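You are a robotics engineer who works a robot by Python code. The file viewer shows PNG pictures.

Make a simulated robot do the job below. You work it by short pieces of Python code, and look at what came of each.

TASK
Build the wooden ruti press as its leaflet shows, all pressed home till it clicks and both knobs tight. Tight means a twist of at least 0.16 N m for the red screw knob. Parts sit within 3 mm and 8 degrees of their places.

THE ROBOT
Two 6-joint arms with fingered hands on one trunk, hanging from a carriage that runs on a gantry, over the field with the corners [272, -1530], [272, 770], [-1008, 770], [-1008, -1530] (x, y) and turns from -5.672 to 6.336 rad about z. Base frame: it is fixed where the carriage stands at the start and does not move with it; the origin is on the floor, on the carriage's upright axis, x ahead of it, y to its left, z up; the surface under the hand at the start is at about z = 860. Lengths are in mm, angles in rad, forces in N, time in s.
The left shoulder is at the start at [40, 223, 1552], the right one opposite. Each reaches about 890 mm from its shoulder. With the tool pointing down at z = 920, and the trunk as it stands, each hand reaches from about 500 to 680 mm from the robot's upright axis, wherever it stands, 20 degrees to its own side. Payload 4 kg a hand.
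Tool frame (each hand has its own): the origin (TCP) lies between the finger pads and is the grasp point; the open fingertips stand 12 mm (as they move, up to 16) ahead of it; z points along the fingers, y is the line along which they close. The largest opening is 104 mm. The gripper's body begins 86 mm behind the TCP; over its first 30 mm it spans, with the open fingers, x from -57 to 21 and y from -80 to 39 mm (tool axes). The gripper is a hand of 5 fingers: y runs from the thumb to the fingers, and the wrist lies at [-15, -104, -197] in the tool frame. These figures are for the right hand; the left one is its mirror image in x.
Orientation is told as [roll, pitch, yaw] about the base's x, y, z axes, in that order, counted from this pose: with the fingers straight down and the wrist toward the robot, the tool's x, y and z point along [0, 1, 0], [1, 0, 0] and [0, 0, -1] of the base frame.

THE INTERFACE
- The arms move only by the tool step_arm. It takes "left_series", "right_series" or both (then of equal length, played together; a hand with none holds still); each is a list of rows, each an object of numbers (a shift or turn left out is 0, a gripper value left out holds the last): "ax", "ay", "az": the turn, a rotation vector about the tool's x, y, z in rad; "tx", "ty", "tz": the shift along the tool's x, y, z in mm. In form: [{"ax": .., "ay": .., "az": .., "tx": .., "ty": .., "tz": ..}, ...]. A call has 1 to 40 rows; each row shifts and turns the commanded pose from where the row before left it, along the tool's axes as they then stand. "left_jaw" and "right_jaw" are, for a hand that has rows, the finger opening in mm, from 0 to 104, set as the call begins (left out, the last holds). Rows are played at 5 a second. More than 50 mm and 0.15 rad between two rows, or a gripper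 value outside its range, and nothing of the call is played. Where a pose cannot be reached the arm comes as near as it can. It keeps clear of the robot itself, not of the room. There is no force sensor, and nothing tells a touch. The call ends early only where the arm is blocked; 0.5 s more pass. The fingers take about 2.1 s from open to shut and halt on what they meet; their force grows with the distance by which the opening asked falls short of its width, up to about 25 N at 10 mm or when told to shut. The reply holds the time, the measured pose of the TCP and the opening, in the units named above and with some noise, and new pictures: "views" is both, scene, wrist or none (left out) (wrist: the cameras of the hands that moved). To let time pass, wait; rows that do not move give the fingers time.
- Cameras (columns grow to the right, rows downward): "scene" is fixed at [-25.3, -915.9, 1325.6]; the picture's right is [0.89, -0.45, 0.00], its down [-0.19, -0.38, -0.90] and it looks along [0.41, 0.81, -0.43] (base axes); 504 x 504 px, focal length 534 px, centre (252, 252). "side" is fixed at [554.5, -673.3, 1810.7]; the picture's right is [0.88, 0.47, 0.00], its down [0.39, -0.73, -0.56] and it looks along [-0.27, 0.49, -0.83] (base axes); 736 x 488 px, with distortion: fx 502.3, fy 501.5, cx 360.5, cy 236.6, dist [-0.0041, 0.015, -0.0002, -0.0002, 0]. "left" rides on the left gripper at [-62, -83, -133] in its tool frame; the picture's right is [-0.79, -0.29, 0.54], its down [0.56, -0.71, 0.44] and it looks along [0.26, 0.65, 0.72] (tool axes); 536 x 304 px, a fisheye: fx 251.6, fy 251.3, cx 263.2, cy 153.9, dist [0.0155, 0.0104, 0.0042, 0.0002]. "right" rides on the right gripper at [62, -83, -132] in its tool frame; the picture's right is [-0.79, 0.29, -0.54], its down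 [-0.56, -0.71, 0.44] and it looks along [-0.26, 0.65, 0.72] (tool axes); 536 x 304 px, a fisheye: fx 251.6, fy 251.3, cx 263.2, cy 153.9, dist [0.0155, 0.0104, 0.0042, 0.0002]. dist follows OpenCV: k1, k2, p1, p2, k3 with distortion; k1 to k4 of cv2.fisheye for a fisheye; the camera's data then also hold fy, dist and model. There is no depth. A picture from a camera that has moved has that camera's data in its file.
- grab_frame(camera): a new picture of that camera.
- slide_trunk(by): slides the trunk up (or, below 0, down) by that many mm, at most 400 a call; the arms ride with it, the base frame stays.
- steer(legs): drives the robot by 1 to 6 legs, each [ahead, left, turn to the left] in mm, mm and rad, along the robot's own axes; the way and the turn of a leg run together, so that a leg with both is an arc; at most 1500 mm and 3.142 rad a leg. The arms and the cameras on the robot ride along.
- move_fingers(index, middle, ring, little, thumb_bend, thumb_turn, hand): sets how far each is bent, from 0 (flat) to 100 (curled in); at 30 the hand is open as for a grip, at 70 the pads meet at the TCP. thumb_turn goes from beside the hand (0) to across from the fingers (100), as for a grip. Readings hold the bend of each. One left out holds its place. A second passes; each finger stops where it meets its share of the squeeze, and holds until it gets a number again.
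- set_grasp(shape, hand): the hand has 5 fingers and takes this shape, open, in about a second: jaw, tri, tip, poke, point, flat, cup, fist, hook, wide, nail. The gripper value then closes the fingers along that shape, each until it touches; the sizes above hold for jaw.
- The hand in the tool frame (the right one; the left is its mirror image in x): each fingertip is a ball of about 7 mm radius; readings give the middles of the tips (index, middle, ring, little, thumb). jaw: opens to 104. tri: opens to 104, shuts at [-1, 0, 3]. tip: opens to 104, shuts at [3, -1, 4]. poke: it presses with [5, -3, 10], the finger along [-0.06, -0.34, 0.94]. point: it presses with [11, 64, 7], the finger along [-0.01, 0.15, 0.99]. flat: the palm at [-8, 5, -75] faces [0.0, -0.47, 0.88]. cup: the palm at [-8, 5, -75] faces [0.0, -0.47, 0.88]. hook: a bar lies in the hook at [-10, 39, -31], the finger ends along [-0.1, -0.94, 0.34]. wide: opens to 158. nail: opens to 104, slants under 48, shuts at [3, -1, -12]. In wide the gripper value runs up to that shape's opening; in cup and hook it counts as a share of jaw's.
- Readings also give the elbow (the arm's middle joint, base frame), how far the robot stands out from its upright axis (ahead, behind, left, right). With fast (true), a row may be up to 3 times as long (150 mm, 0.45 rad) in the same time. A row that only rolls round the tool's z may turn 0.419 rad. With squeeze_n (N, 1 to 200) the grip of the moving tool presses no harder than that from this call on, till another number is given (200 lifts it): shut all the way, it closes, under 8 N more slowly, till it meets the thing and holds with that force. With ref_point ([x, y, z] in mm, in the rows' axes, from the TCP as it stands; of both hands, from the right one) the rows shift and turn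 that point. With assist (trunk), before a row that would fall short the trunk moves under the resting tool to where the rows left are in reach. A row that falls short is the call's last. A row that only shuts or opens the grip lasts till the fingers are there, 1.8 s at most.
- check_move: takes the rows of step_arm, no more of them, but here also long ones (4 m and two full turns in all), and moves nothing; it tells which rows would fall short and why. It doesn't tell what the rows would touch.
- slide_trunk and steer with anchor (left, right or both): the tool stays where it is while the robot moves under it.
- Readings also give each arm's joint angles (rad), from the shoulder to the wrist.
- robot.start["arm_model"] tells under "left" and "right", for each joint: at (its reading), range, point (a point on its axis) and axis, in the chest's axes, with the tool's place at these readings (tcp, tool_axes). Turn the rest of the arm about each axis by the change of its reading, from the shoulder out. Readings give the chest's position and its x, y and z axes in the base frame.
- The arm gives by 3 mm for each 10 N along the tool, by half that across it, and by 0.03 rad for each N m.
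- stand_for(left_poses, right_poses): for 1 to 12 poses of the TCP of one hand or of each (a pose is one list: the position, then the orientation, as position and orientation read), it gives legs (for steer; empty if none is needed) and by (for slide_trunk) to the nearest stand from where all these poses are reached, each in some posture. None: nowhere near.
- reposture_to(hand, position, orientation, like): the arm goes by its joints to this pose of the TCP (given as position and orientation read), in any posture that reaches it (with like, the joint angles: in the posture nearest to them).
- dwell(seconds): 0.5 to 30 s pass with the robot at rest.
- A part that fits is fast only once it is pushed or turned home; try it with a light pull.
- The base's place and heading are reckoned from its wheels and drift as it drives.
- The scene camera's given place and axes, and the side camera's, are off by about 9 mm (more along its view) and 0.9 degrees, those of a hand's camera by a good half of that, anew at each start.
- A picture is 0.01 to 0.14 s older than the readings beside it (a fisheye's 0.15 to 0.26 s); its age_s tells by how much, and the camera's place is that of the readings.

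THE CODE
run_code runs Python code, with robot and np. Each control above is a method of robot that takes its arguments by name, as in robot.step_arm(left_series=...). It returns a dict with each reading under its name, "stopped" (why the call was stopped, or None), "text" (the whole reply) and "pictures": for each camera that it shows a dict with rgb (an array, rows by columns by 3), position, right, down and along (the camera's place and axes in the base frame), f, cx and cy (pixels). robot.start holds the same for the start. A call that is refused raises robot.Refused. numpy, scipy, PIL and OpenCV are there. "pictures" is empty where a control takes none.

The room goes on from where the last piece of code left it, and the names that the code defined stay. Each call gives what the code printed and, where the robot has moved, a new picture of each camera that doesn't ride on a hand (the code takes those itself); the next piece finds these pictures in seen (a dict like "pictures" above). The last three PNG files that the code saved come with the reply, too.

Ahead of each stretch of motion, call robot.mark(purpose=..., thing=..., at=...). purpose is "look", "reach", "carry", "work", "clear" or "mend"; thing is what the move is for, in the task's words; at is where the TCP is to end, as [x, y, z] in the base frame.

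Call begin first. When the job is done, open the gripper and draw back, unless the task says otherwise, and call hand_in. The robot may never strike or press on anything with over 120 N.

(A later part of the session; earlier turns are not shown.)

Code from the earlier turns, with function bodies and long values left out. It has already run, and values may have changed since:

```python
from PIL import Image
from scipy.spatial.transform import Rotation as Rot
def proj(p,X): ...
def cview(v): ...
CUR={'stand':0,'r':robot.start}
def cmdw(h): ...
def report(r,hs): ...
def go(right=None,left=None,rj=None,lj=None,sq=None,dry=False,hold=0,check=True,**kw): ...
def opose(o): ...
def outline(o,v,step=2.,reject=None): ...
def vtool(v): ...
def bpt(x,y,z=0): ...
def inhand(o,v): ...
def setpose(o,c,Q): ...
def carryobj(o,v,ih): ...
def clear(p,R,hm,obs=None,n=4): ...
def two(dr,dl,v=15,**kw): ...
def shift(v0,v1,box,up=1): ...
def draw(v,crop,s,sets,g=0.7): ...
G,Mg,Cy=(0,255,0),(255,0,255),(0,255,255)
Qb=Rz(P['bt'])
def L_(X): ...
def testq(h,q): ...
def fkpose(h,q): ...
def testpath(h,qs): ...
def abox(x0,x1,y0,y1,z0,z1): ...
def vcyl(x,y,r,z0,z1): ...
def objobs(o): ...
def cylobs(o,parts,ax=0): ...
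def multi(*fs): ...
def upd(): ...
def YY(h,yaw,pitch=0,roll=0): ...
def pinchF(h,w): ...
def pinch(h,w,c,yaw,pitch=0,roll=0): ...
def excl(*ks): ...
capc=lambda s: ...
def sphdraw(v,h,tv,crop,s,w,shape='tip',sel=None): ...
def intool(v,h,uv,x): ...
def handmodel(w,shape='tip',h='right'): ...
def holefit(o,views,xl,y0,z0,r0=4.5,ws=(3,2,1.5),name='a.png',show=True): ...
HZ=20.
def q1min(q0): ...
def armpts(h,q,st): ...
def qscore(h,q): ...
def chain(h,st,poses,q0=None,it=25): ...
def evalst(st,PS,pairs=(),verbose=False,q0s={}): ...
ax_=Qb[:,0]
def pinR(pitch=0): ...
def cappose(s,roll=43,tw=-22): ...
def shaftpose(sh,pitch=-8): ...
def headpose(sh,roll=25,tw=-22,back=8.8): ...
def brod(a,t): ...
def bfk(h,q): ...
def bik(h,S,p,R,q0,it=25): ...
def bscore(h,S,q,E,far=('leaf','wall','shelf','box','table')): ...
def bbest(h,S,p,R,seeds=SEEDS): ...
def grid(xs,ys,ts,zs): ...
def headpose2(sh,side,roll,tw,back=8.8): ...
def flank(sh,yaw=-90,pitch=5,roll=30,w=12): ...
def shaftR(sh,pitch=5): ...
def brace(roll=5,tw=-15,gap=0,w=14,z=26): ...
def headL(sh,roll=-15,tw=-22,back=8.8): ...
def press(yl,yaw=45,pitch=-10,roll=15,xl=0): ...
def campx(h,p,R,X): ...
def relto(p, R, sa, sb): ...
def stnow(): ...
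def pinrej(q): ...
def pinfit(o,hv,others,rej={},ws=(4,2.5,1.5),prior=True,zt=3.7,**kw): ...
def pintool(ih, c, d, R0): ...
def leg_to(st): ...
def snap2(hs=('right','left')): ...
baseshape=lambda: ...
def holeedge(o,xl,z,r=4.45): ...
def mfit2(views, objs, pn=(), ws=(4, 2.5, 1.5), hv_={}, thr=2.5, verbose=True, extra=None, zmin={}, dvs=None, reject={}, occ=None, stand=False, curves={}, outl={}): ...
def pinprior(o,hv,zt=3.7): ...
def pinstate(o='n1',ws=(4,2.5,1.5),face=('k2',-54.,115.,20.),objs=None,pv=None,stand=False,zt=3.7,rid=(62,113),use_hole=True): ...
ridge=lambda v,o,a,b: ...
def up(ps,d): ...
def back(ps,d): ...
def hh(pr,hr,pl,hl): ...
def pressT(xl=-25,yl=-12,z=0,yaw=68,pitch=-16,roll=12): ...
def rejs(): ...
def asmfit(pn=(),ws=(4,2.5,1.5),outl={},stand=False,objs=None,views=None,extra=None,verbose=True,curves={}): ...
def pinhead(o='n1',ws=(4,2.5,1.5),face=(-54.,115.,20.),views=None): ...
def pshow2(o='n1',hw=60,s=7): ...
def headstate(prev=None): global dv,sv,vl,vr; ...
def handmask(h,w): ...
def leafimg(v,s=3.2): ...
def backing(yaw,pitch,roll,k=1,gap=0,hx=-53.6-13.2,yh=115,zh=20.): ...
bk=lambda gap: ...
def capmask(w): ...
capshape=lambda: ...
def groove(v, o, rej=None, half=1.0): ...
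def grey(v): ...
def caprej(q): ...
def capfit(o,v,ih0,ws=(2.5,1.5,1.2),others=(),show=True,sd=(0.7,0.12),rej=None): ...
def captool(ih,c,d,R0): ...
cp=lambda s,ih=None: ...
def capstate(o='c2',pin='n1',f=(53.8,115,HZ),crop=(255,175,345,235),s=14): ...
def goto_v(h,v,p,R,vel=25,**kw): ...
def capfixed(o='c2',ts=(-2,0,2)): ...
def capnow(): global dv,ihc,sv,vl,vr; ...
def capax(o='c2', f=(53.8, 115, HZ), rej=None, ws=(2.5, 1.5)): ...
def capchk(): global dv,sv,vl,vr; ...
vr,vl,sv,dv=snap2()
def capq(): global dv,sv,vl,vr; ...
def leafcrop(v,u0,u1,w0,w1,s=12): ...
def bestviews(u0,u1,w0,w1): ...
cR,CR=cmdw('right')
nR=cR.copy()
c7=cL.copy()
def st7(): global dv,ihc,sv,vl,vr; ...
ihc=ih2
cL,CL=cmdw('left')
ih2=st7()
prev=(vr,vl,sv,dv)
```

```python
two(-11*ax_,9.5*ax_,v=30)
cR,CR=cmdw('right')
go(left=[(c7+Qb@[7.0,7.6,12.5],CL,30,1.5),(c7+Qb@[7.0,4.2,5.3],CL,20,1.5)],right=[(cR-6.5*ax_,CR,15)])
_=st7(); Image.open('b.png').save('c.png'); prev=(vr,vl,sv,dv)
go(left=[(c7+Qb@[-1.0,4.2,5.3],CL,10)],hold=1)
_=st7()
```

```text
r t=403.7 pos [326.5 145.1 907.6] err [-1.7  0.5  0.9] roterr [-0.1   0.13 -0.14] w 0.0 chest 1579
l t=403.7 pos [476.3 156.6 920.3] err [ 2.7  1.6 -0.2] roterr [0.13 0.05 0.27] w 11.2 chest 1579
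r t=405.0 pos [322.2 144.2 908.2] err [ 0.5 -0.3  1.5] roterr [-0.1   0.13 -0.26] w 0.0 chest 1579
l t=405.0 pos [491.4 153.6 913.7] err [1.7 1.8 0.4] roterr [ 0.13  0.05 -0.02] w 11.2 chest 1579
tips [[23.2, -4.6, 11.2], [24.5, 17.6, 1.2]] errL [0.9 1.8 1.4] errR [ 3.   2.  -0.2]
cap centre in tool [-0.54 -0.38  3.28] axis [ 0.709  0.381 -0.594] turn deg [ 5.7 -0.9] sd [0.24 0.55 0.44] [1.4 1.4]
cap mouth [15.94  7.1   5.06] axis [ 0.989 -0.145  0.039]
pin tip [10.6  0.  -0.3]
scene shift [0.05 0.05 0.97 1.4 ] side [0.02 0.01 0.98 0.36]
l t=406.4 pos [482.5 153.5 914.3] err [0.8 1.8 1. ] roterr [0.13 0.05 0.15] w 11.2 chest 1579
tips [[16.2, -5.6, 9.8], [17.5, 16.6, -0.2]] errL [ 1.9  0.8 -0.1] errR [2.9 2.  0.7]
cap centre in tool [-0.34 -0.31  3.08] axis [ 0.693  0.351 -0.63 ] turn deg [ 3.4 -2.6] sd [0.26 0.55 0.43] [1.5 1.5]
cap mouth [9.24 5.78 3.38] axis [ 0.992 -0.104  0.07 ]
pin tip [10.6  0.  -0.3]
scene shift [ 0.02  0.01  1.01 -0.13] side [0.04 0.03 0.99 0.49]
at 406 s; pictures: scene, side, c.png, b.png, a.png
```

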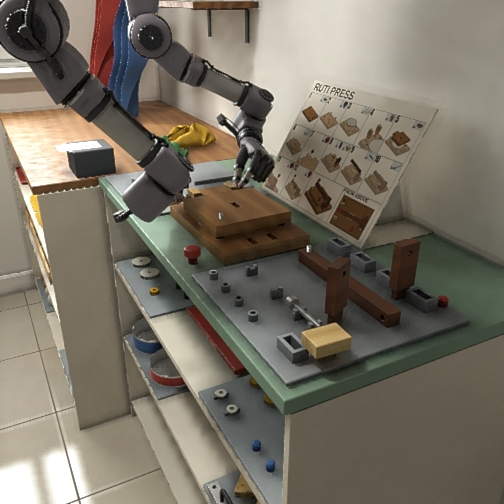

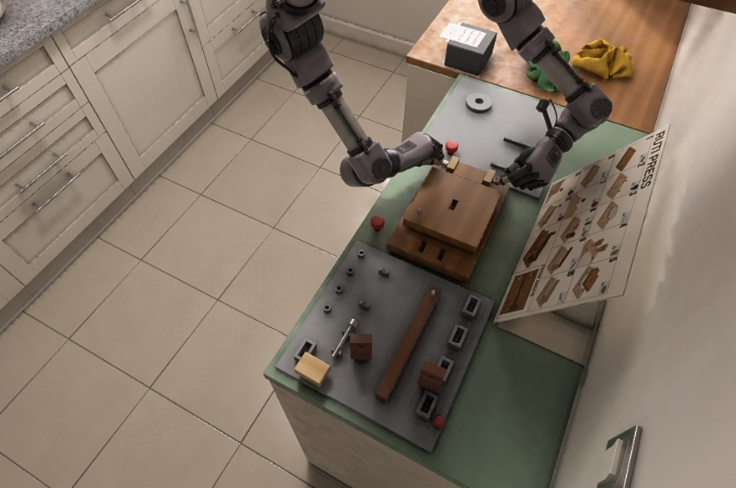

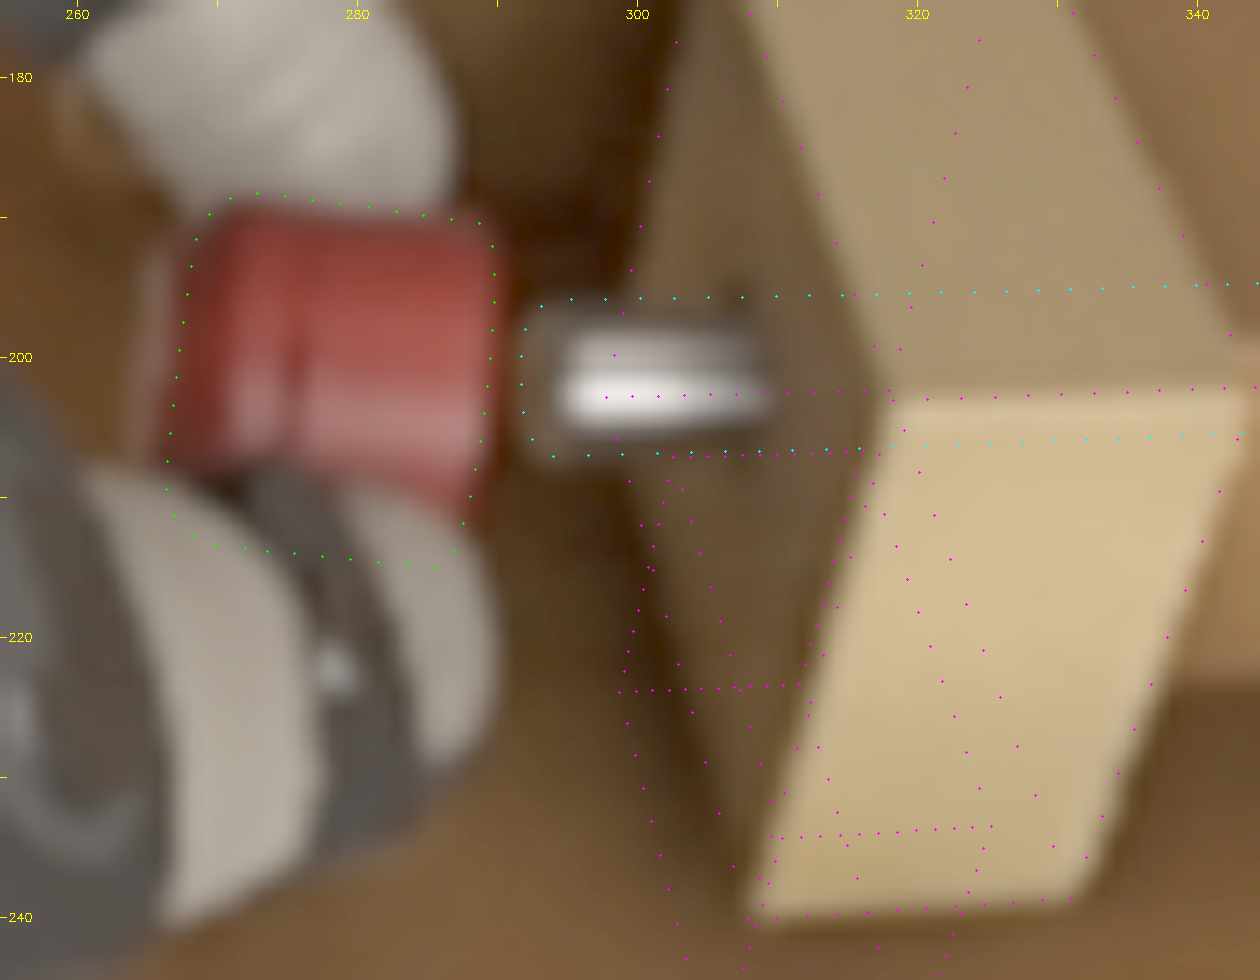

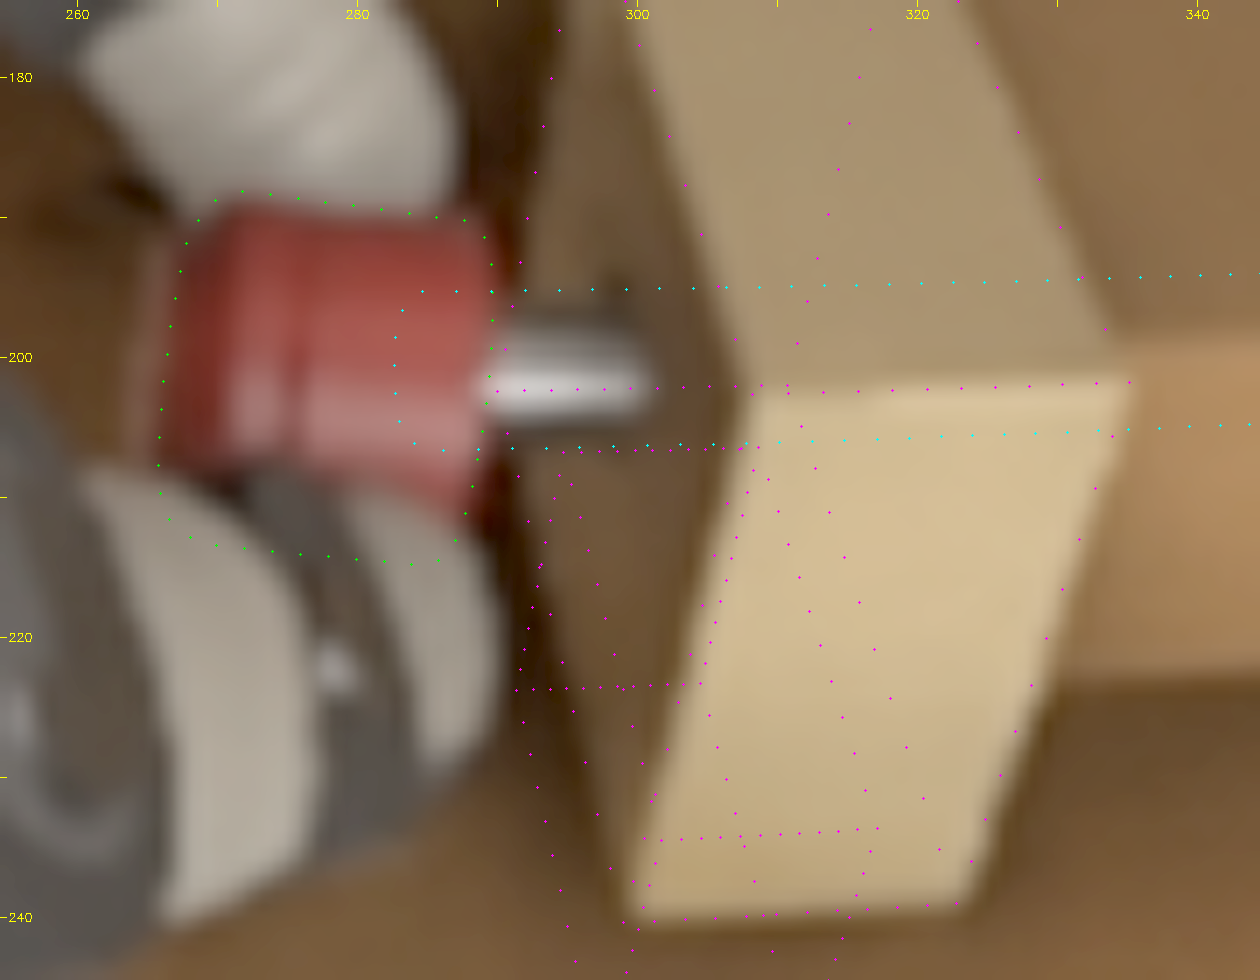

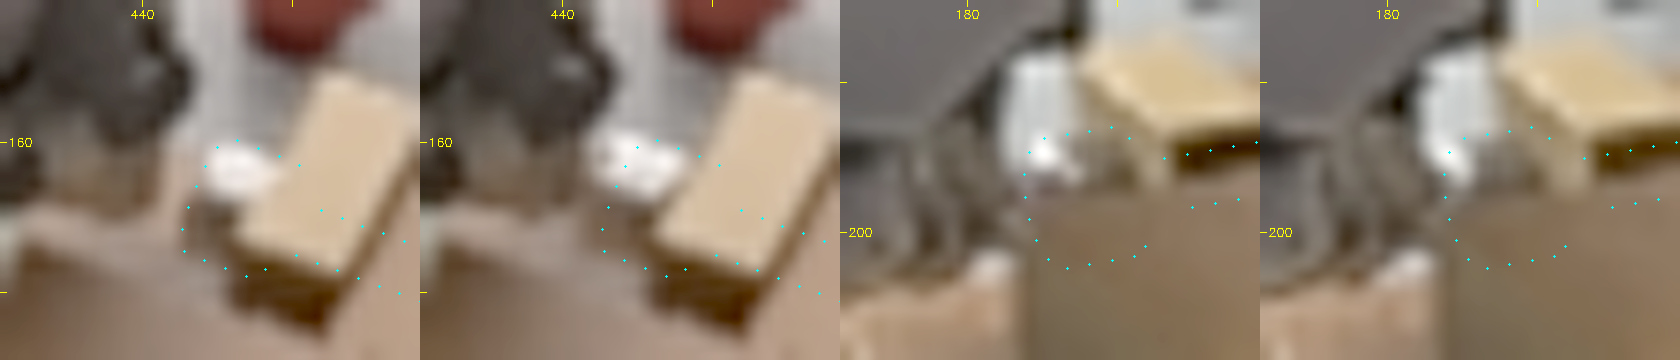

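```python
ihc=_
pv,Rv=vtool(vl); cL,CL=cmdw('left'); cR,CR=cmdw('right')
a_=Rv@ihc[1][:,2]; a_=Qb@((Qb.T@a_)*[1,1,0.6]); a_/=np.linalg.norm(a_)
ihc=(ihc[0],Rot.align_vectors([Rv.T@a_],[ihc[1][:,2]])[0].as_matrix()@ihc[1])
p,R=captool(ihc,bpt(53.8+13.5,115.2,HZ-0.5),ax_,Rv); print(p,clear(p,R,handmodel(12,'tip','left'),n=4),clear(p-12*ax_,R,handmodel(21,'tip','left'),n=4))
robot.mark(purpose='mend',thing='red cap',at=[float(x) for x in p])
tl=cL+(p-pv)+1.0*ax_
go(left=[(cL+5.5*ax_,CL,20,1.5),(tl,R@Rv.T@CL,20)],right=[(nR+2.0*ax_,CR,8)],sq=20)
prev=(vr,vl,sv,dv); ih2=st7(); capfixed()
```

```text
[488.028 148.123 908.9  ] {'pin1': 3.7, 'lid': 8.2, 'base': 8.3, 'k1': 9.2} {'k1': -4.3, 'lid': 5.2, 'pin1': 5.3, 'base': 7.3}
r t=407.8 pos [327.2 145.4 906.7] err [-1.5  0.8  0. ] roterr [-0.07  0.26  0.02] w 0.0 chest 1579
l t=407.8 pos [489.6 149.9 910.5] err [2.5 2.6 1.5] roterr [-0.1  -0.12 -0.09] w 9.1 chest 1579
tips [[21.3, -9.8, 5.3], [23.7, 10.6, -6.0]] errL [ 1.6  0.7 -0.5] errR [ 0.7  2.6 -0. ]
cap centre in tool [ 0.13 -0.36  3.51] axis [ 0.725  0.343 -0.598] turn deg [0.2 1. ] sd [0.26 0.56 0.44] [1.6 1.7]
cap mouth [14.2   0.04 -1.18] axis [ 1.    -0.005 -0.013]
pin tip [10.6  0.  -0.3]
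scene shift [ 0.03 -0.02  1.01 -0.36] side [ 0.02  0.03  1.02 -0.54]
at 425 s; pictures: scene, side, b.png, a.png
```

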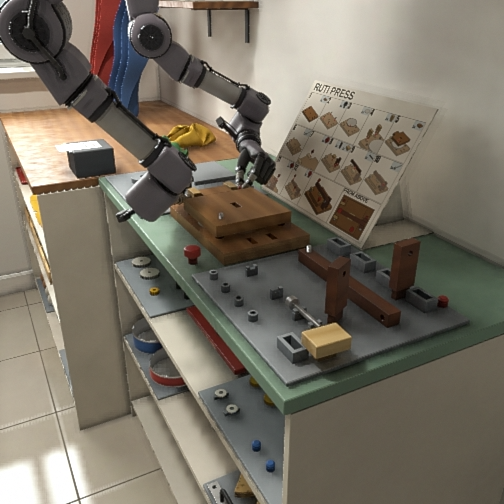

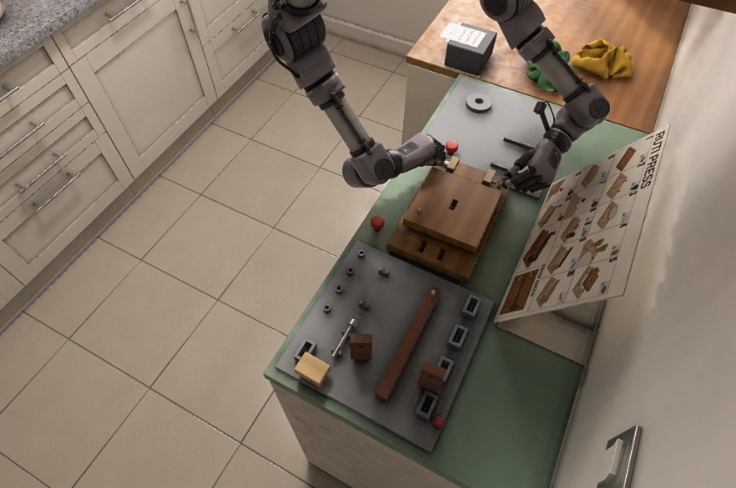

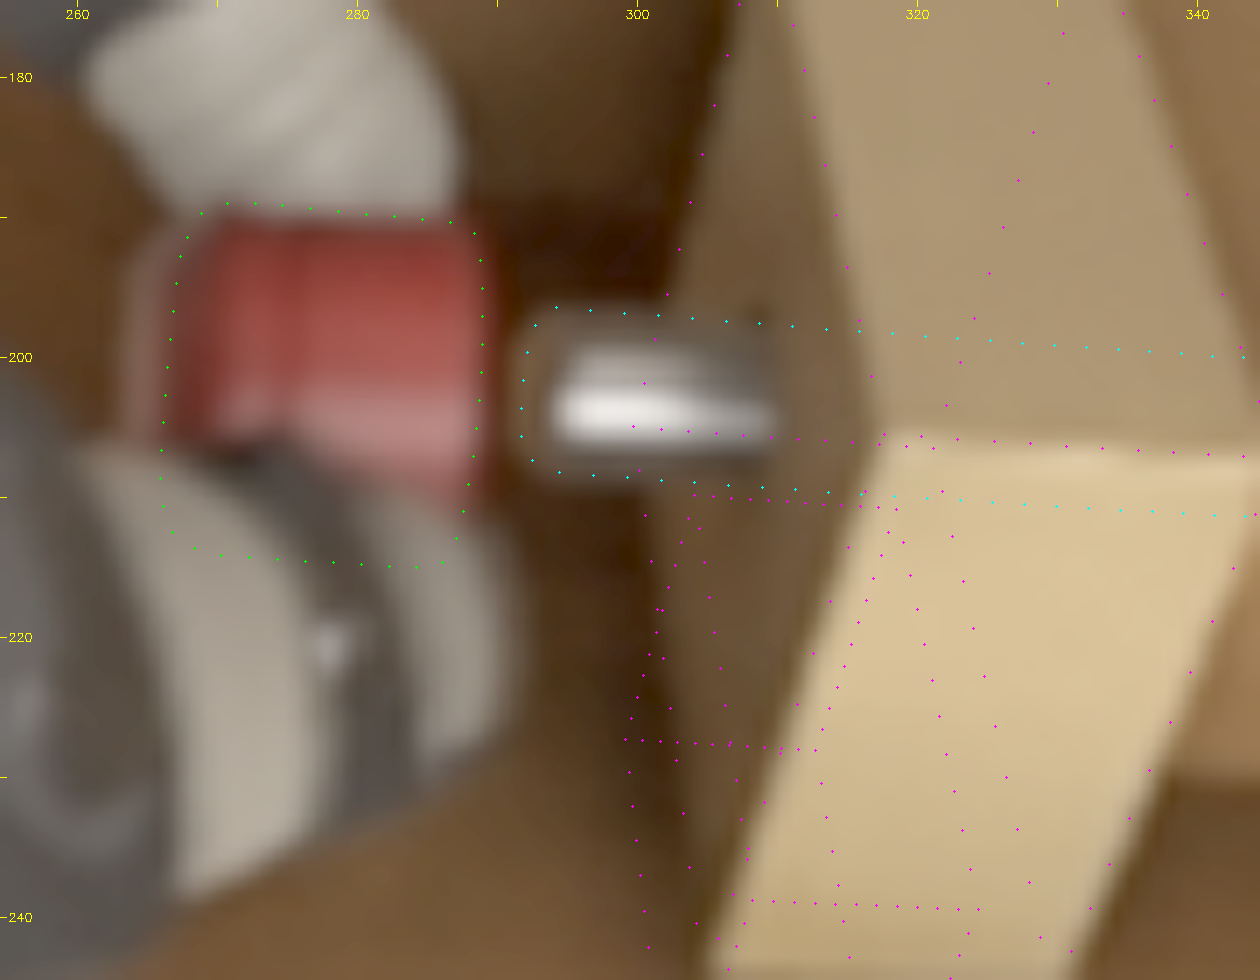

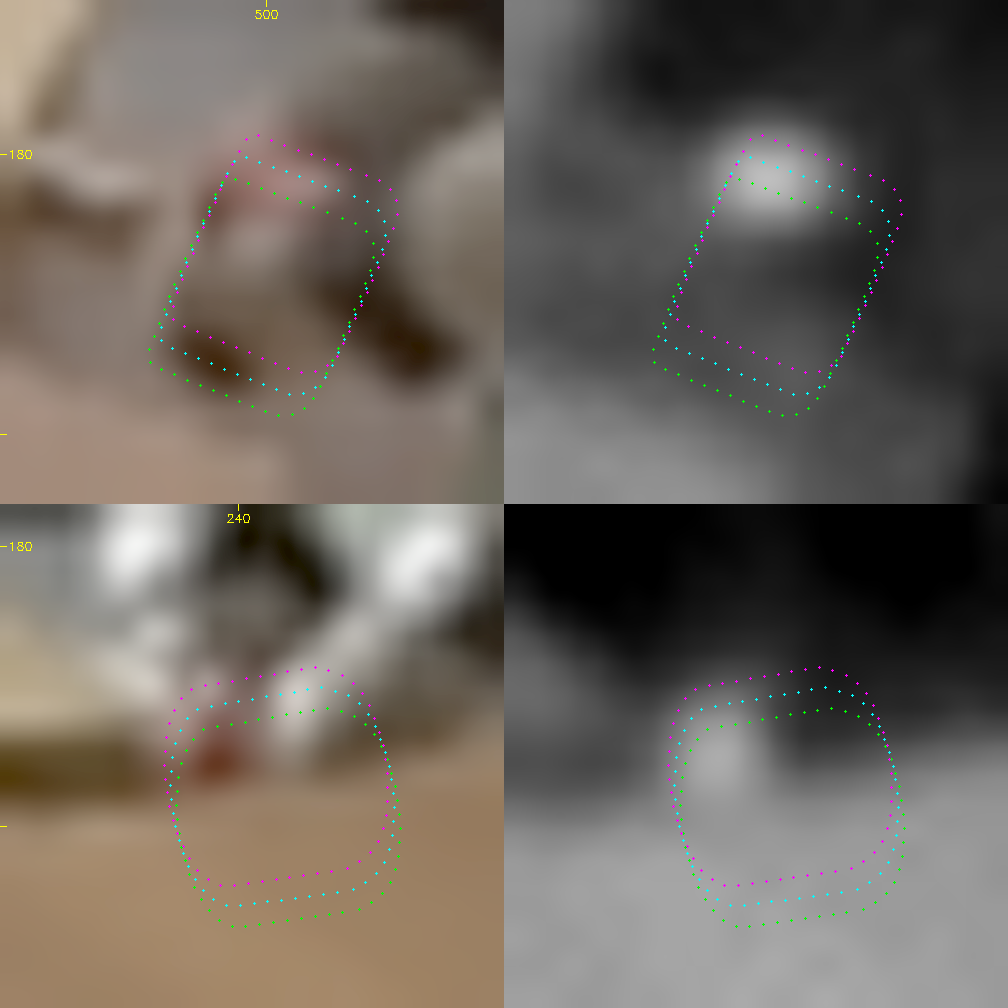

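```python
r=robot.step_arm(left_series=[{}],squeeze_n=12); report(r,['left']); print(r['left_fingertips'])
prev=(vr,vl,sv,dv); ih3=st7(); capfixed()
```

```text
l t=427.3 pos [490.1 149.6 910.4] err [3.  2.3 1.4] roterr [-0.06 -0.23 -0.06] w 9.0 chest 1579
[[-5.9, 10.7, 4.7], [10.4, -3.4, -58.9], [27.3, -5.3, -66.3], [42.9, -8.3, -70.4], [2.2, -12.0, 1.6]]
tips [[21.9, -11.0, 4.8], [21.8, 11.5, -4.2]] errL [ 1.7  0.7 -0.4] errR [1.1 2.7 0. ]
cap centre in tool [-0.15  0.26  3.12] axis [ 0.71   0.325 -0.624] turn deg [-1.3 -0.3] sd [0.25 0.55 0.43] [1.5 1.6]
cap mouth [14.57 -0.6  -0.73] axis [1.    0.021 0.011]
pin tip [10.6  0.  -0.3]
scene shift [0.02 0.   1.   0.08] side [0.01 0.01 1.   0.06]
at 444 s; pictures: scene, side, b.png, a.png
```

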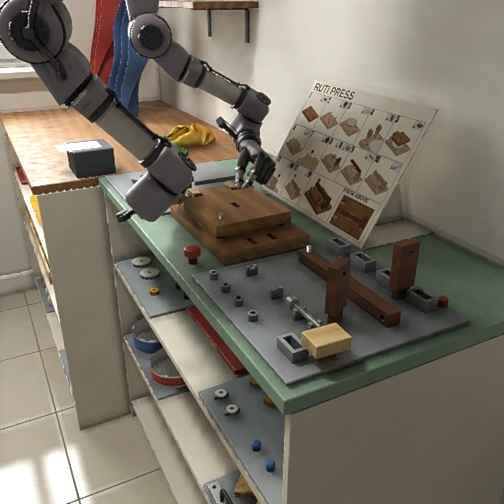

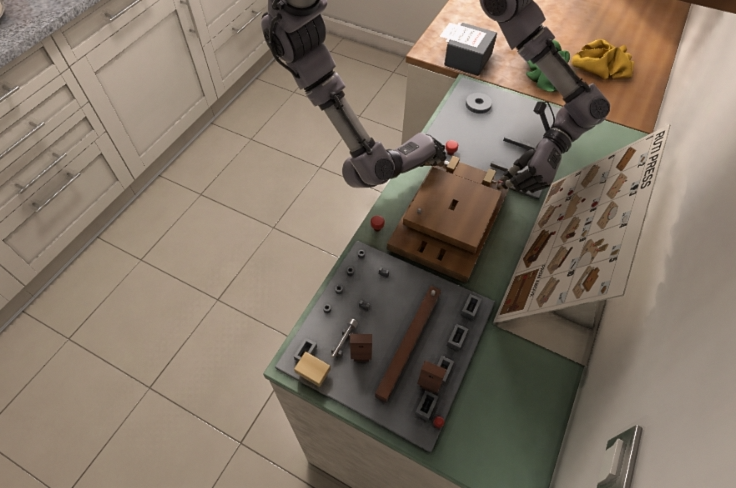

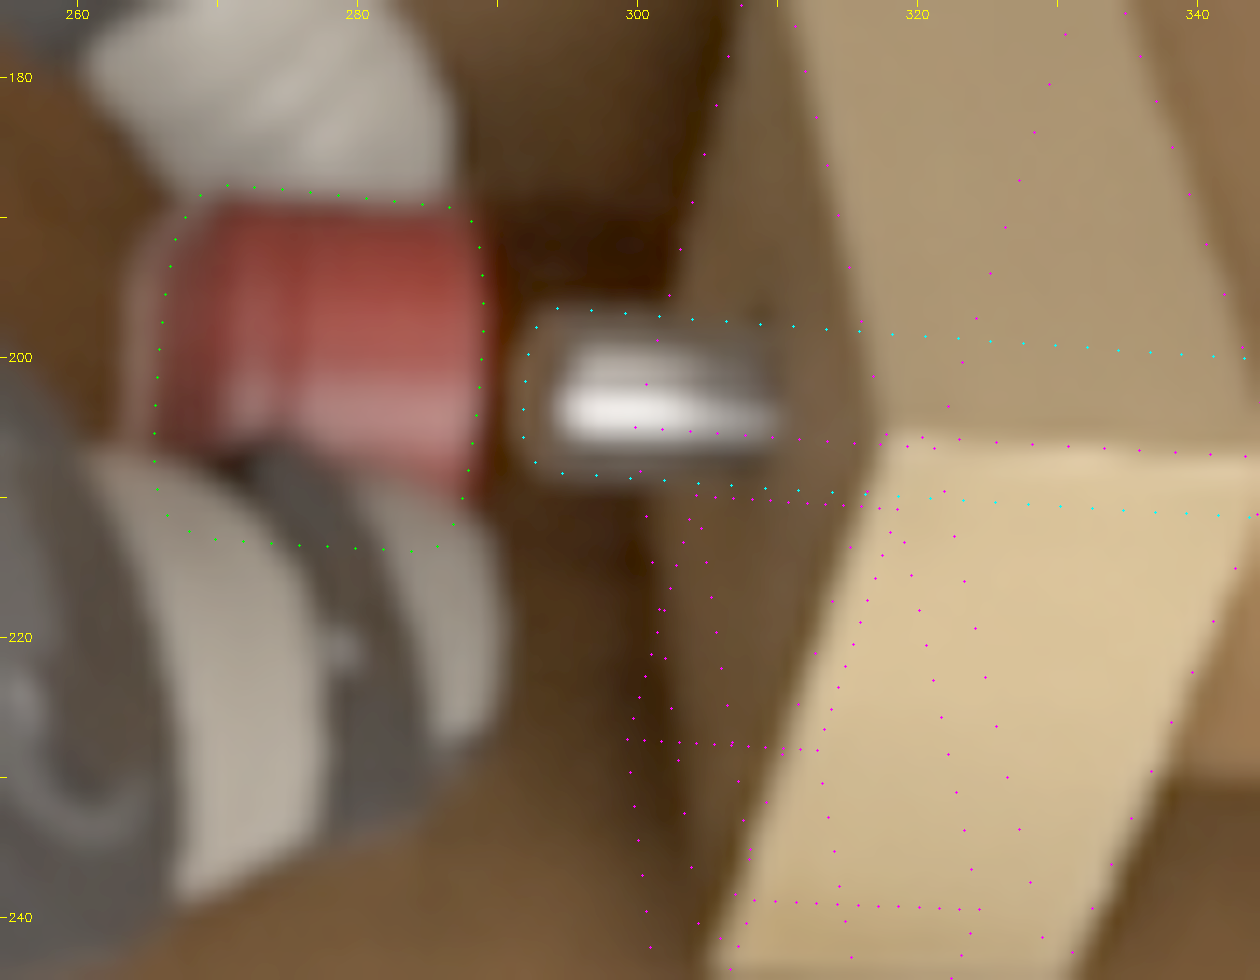

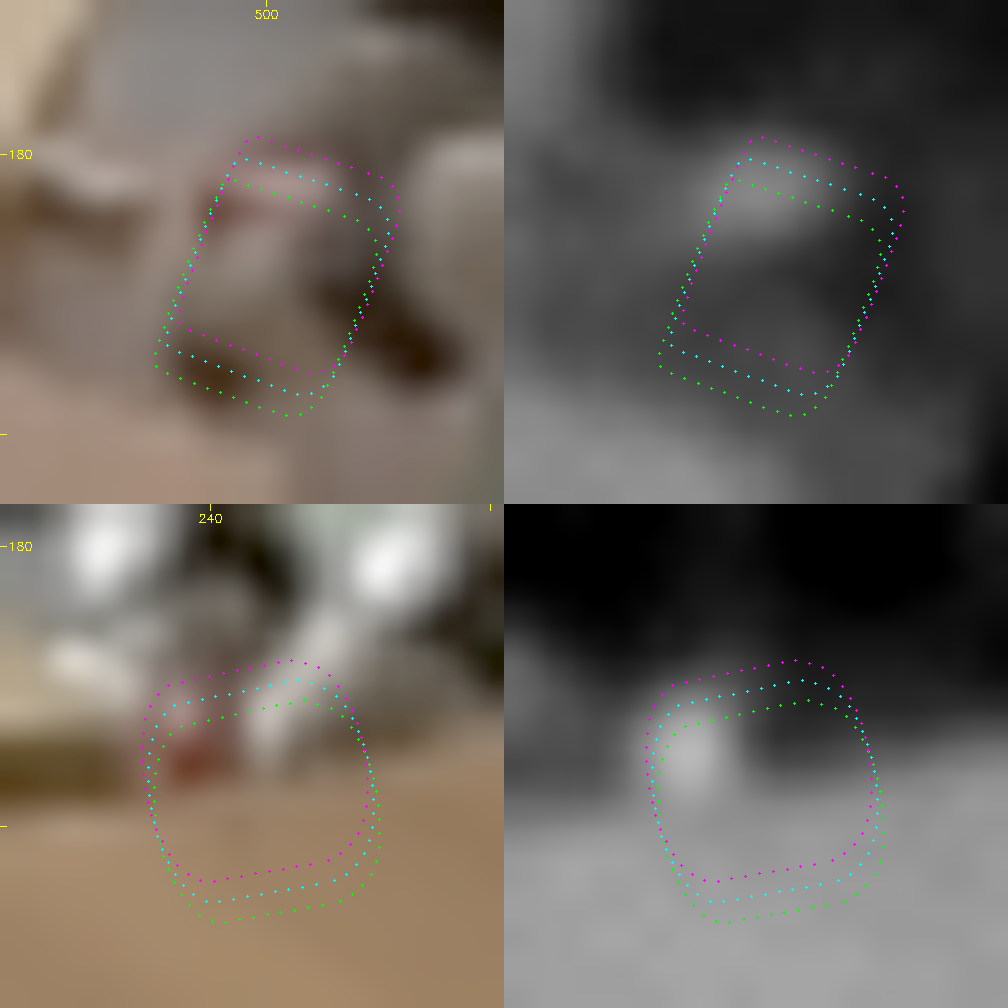

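```python
c,Q=opose('c2'); ray=cview(vl)['position']-c; ray/=np.linalg.norm(ray); setpose('c2',c+1.5*ray,Q); ihc=inhand('c2',vl)
cL,CL=cmdw('left'); cR,CR=cmdw('right')
robot.mark(purpose='work',thing='red cap',at=[float(x) for x in cL-13*ax_])
go(left=[(cL+Qb@[-2.5,-0.1,-1.0],CL,10,1),(cL+Qb@[-11.5,-0.1,-1.0],CL,12)],right=[(cR+0.8*ax_,CR,3)])
prev=(vr,vl,sv,dv); ih3=st7()
```

```text
r t=446.5 pos [327.6 145.3 906.8] err [-1.9  0.7  0.1] roterr [-0.13  0.23 -0.01] w 0.0 chest 1579
l t=446.5 pos [477.5 149.3 908.8] err [1.9 2.2 0.8] roterr [-0.06 -0.23 -0.06] w 9.5 chest 1579
tips [[11.4, -12.5, 5.2], [8.1, 11.0, -5.9]] errL [ 1.4  0.4 -0.2] errR [ 0.9  3.3 -0.2]
cap centre in tool [-0.73 -0.57  2.59] axis [ 0.784  0.387 -0.485] turn deg [6.1 7.6] sd [0.23 0.56 0.47] [1.6 1.7]
cap mouth [2.49 0.83 0.24] axis [ 0.989 -0.085 -0.122]
pin tip [10.6  0.  -0.3]
scene shift [ 0.01  0.    1.01 -0.35] side [ 0.03  0.02  1.01 -0.39]
at 453 s; pictures: scene, side, b.png, a.png
```

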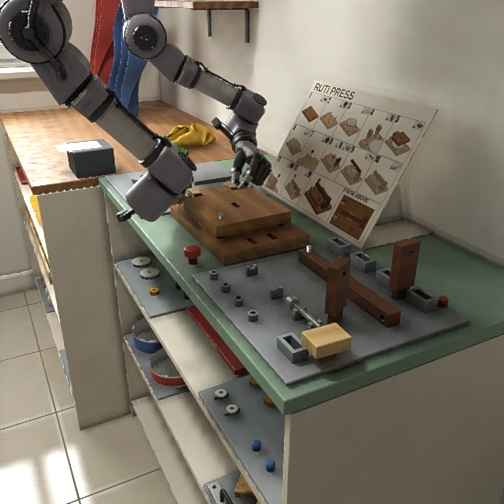

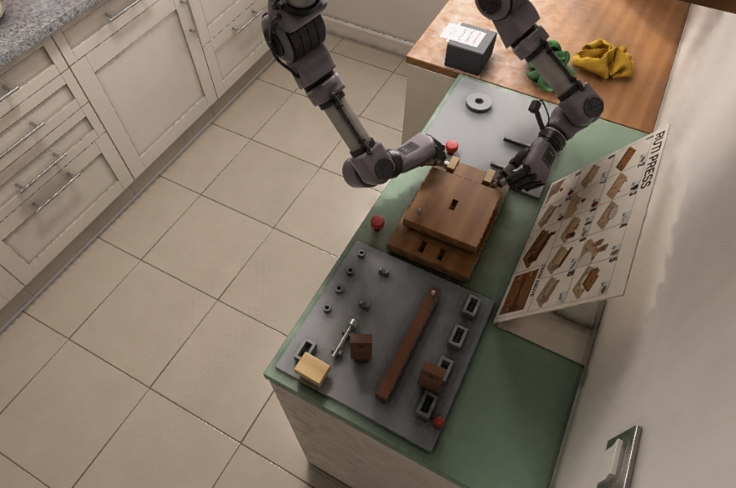

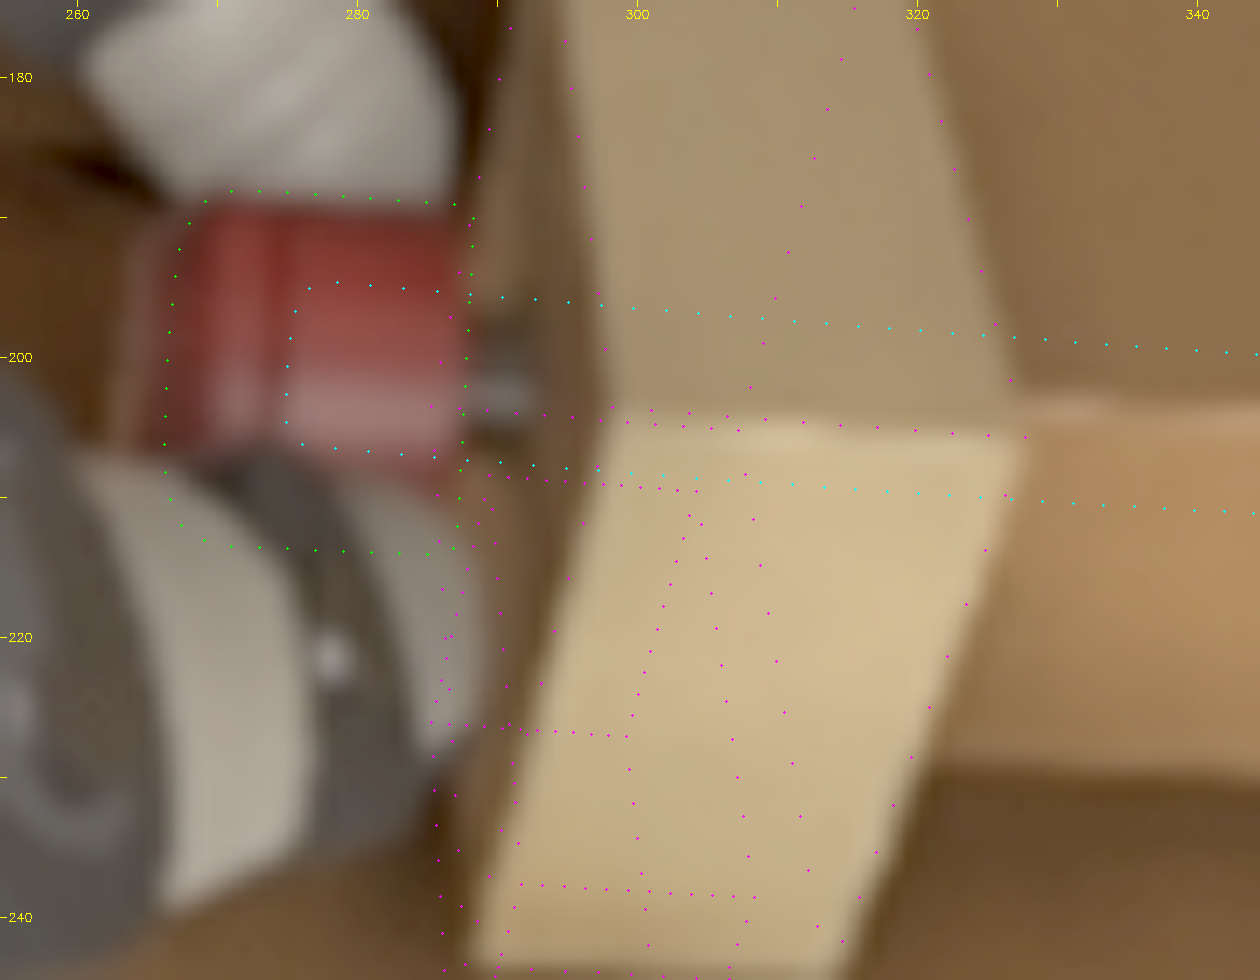

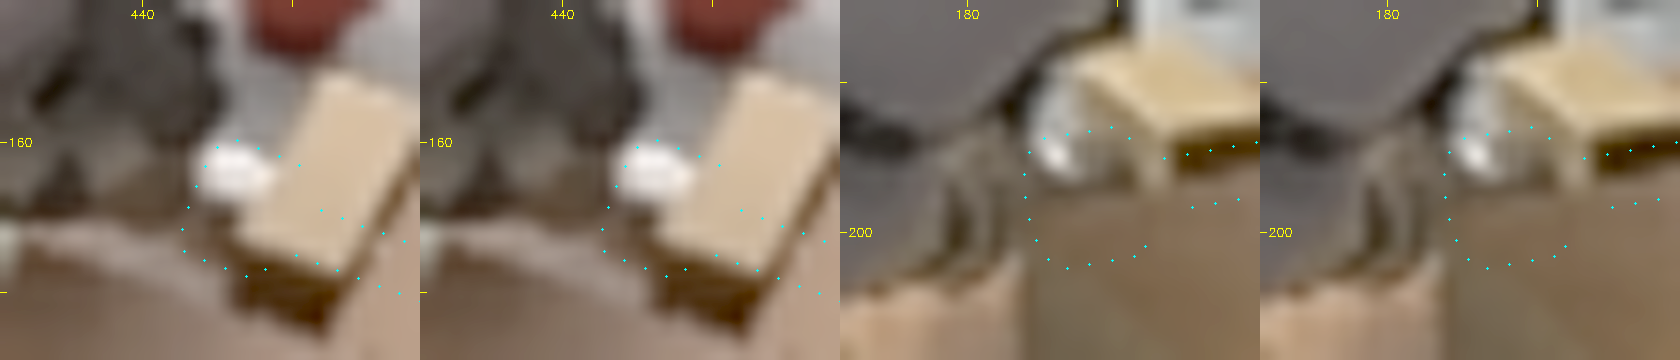

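```python
n0L=cmdw('left'); n0R=cmdw('right'); prev=(vr,vl,sv,dv)
two(5.5*ax_,-8*ax_,v=12,hold=1,sq=22)
def st8():
    global vr,vl,sv,dv
    vr,vl,sv,dv=snap2(); asmfit(verbose=False)
    pv,Rv=vtool(vl); T=pv+np.array(CUR['r']['left_fingertips'])[[0,4]]@Rv.T; print('tips',((T-bpt(53.8,115,HZ))@Qb).round(1).tolist(),'errL',(pv-cmdw('left')[0]).round(1),'tool',((pv-bpt(53.8,115,HZ))@Qb).round(1),'errR',(vtool(vr)[0]-cmdw('right')[0]).round(1))
    u=proj(cview(vl),opose('c2')[0]); x=capax(rej=lambda q:q[0]<u[0]-17 or q[1]>u[1]+6); capstate(); return x
setpose('c2',bpt(53.8+2,115,HZ-0.4),opose('c2')[1]); st8()
```

```text
r t=456.3 pos [327.4 146.4 907.7] err [-7.6  1.8  1. ] roterr [0.11 0.5  0.12] w 0.0 chest 1579
l t=456.3 pos [473.  149.5 908.7] err [5.4 2.5 0.7] roterr [ 0.19 -0.25  0.25] w 8.6 chest 1579
tips [[7.6, -11.0, 4.8], [8.7, 10.6, -6.6]] errL [6.3 0.7 0.1] tool [10.4  0.9  0.9] errR [-4.5  3.3  0.1]
cap mouth [ 2.39  0.15 -0.63]
cap mouth [ 2.39  0.15 -0.63] axis [ 1.    -0.     0.001]
pin tip [10.6  0.  -0.3]
at 462 s; pictures: scene, side, b.png
```

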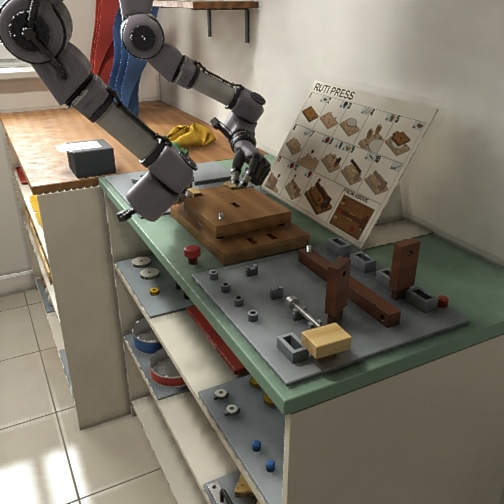

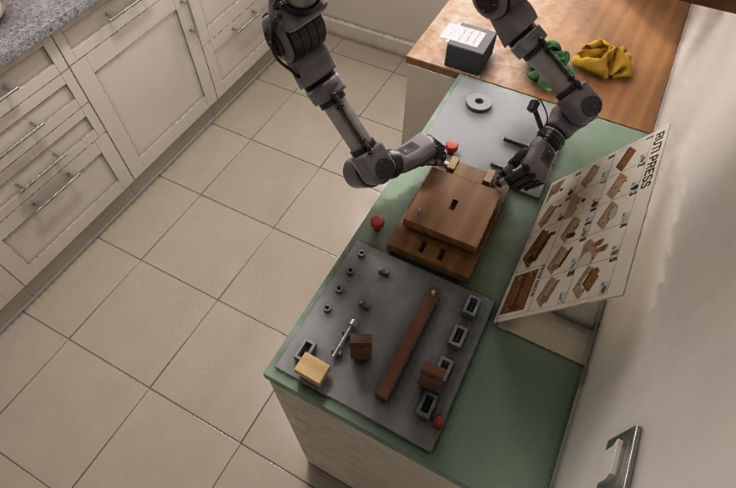

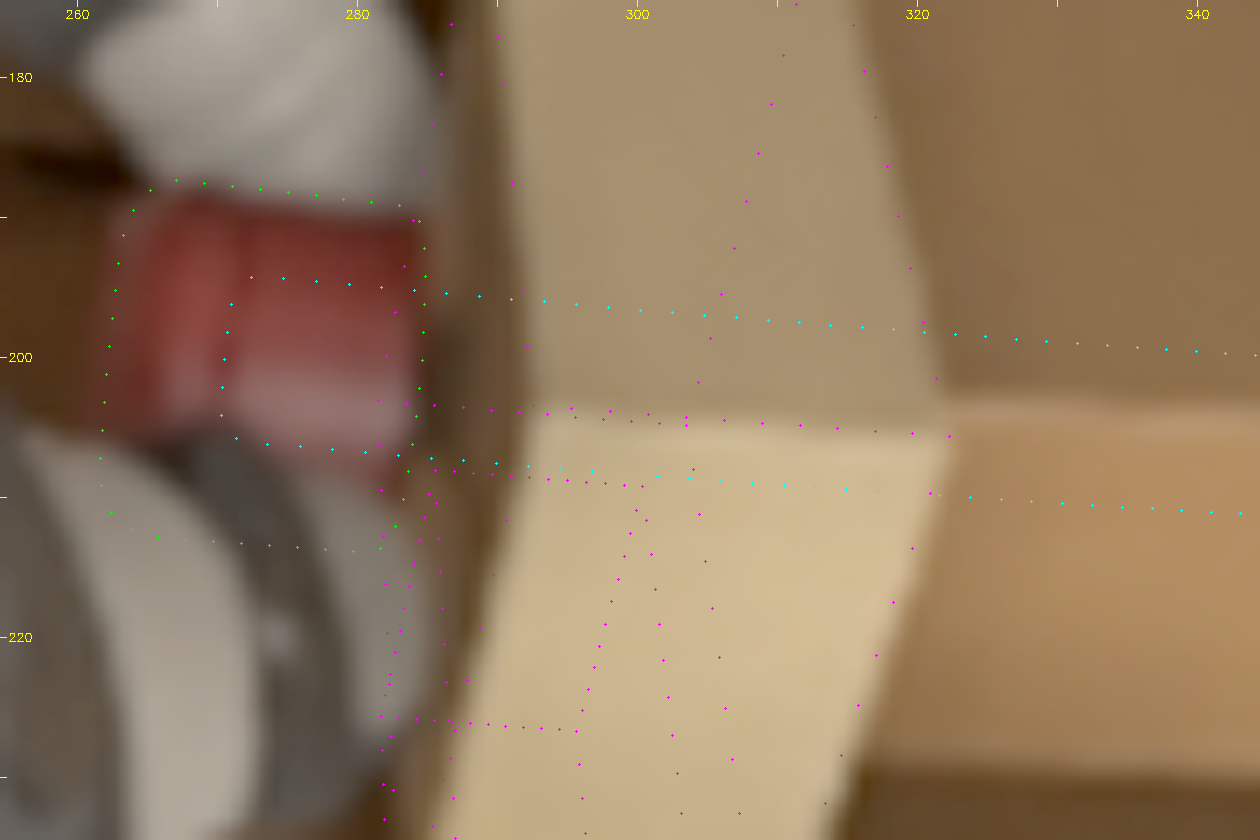

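```python
two(-6.5*ax_,8.8*ax_,v=14,hold=1,sq=14)
st8()
```

```text
r t=465.9 pos [326.9 145.3 907.2] err [-1.6  0.7  0.5] roterr [-0.02  0.21 -0.19] w 0.0 chest 1579
l t=465.9 pos [479.5 147.9 908.5] err [3.1 0.8 0.5] roterr [ 0.08 -0.29  0.08] w 9.5 chest 1579
tips [[12.2, -10.9, 4.7], [7.6, 12.5, -4.4]] errL [ 2.1  0.7 -0. ] tool [15.   1.   0.7] errR [ 1.8  3.1 -0.8]
cap mouth [ 4.29  0.04 -0.45]
cap mouth [ 4.29  0.04 -0.45] axis [ 1.    -0.     0.001]
pin tip [10.6  0.  -0.3]
at 472 s; pictures: scene, side, b.png
```

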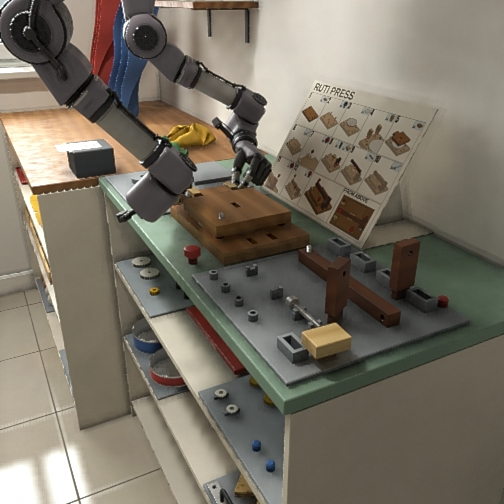

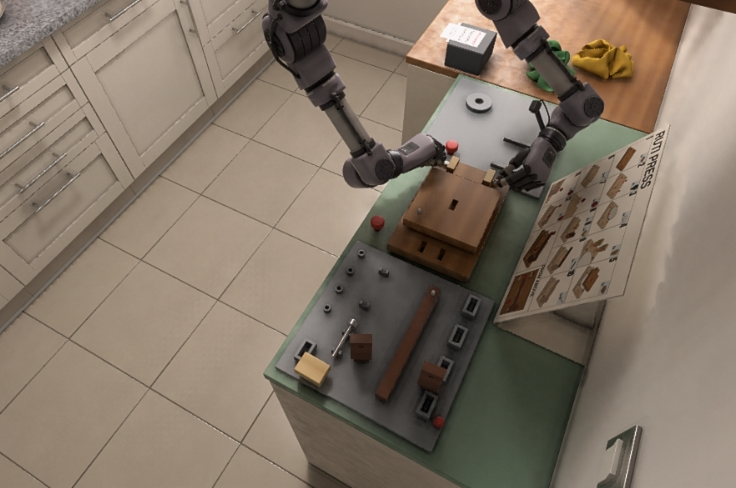

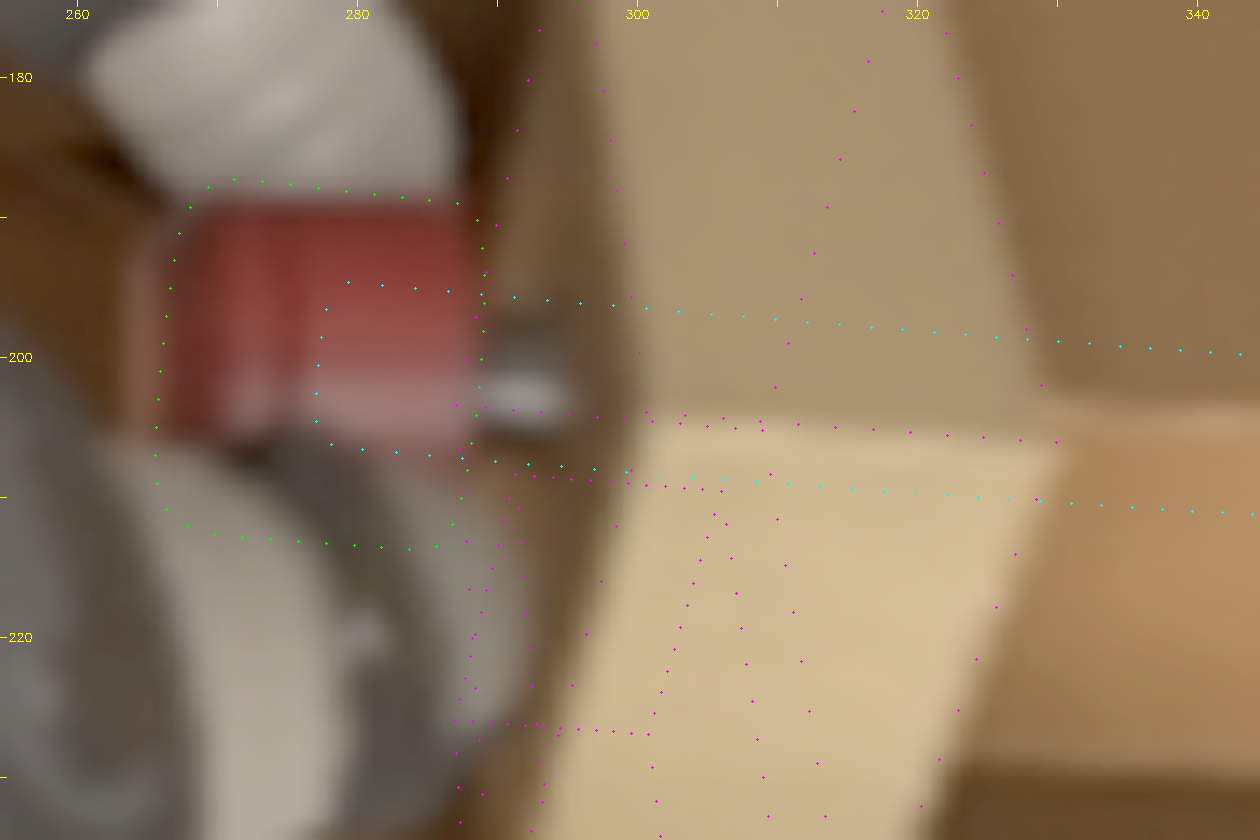

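```python
cL,CL=cmdw('left'); pv,Rv=vtool(vl); eL=np.array([0.9,0.6,-0.2])
go(left=[(cL-1.5*ax_,CL,5)],lj=24,sq=200,hold=1)
print(CUR['r']['left_fingertips'])
pidx=bpt(53.8+28,115.3,HZ-0.3)-Rv@np.array([-6.4,10.1,5.2])
go(left=[(cL+17*ax_,CL,45)])
go(left=[(pidx-eL,CL,20)],lj=6)
vr,vl,sv,dv=snap2(); asmfit(verbose=False)
pv,Rv=vtool(vl); T=pv+np.array(CUR['r']['left_fingertips'])[[0,4]]@Rv.T; print('tips',((T-bpt(53.8,115,HZ))@Qb).round(1).tolist(),'errL',(pv-cmdw('left')[0]).round(1))
u=proj(cview(vl),opose('c2')[0]); x=capax(rej=lambda q:q[0]<u[0]-17)
Image.fromarray(draw(vl,(220,150,360,240),9,[(outline('c2',vl,step=2)()[0],G),(T,Mg)],g=0.6)).save('a.png')
```

```text
l t=476.1 pos [479.8 147.6 908.9] err [4.9 0.5 0.9] roterr [ 0.07 -0.41  0.05] w 25.7 chest 1579
[[-6.7, 17.7, 4.0], [9.7, -3.7, -46.6], [25.5, -6.3, -54.8], [42.3, -9.9, -62.7], [0.8, -18.9, 3.2]]
l t=477.5 pos [495.  150.  907.6] err [ 1.6  2.7 -0.4] roterr [0.17 0.11 0.11] w 26.5 chest 1579
l t=479.3 pos [495.7 161.3 904.4] err [0.9 2.7 0.6] roterr [0.07 0.06 0.23] w 5.7 chest 1579
tips [[27.9, 4.7, 0.0], [28.4, 18.6, -6.9]] errL [ 0.6  0.6 -0.7]
cap mouth [ 4.89  0.14 -0.57]
at 485 s; pictures: scene, side, a.png
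```

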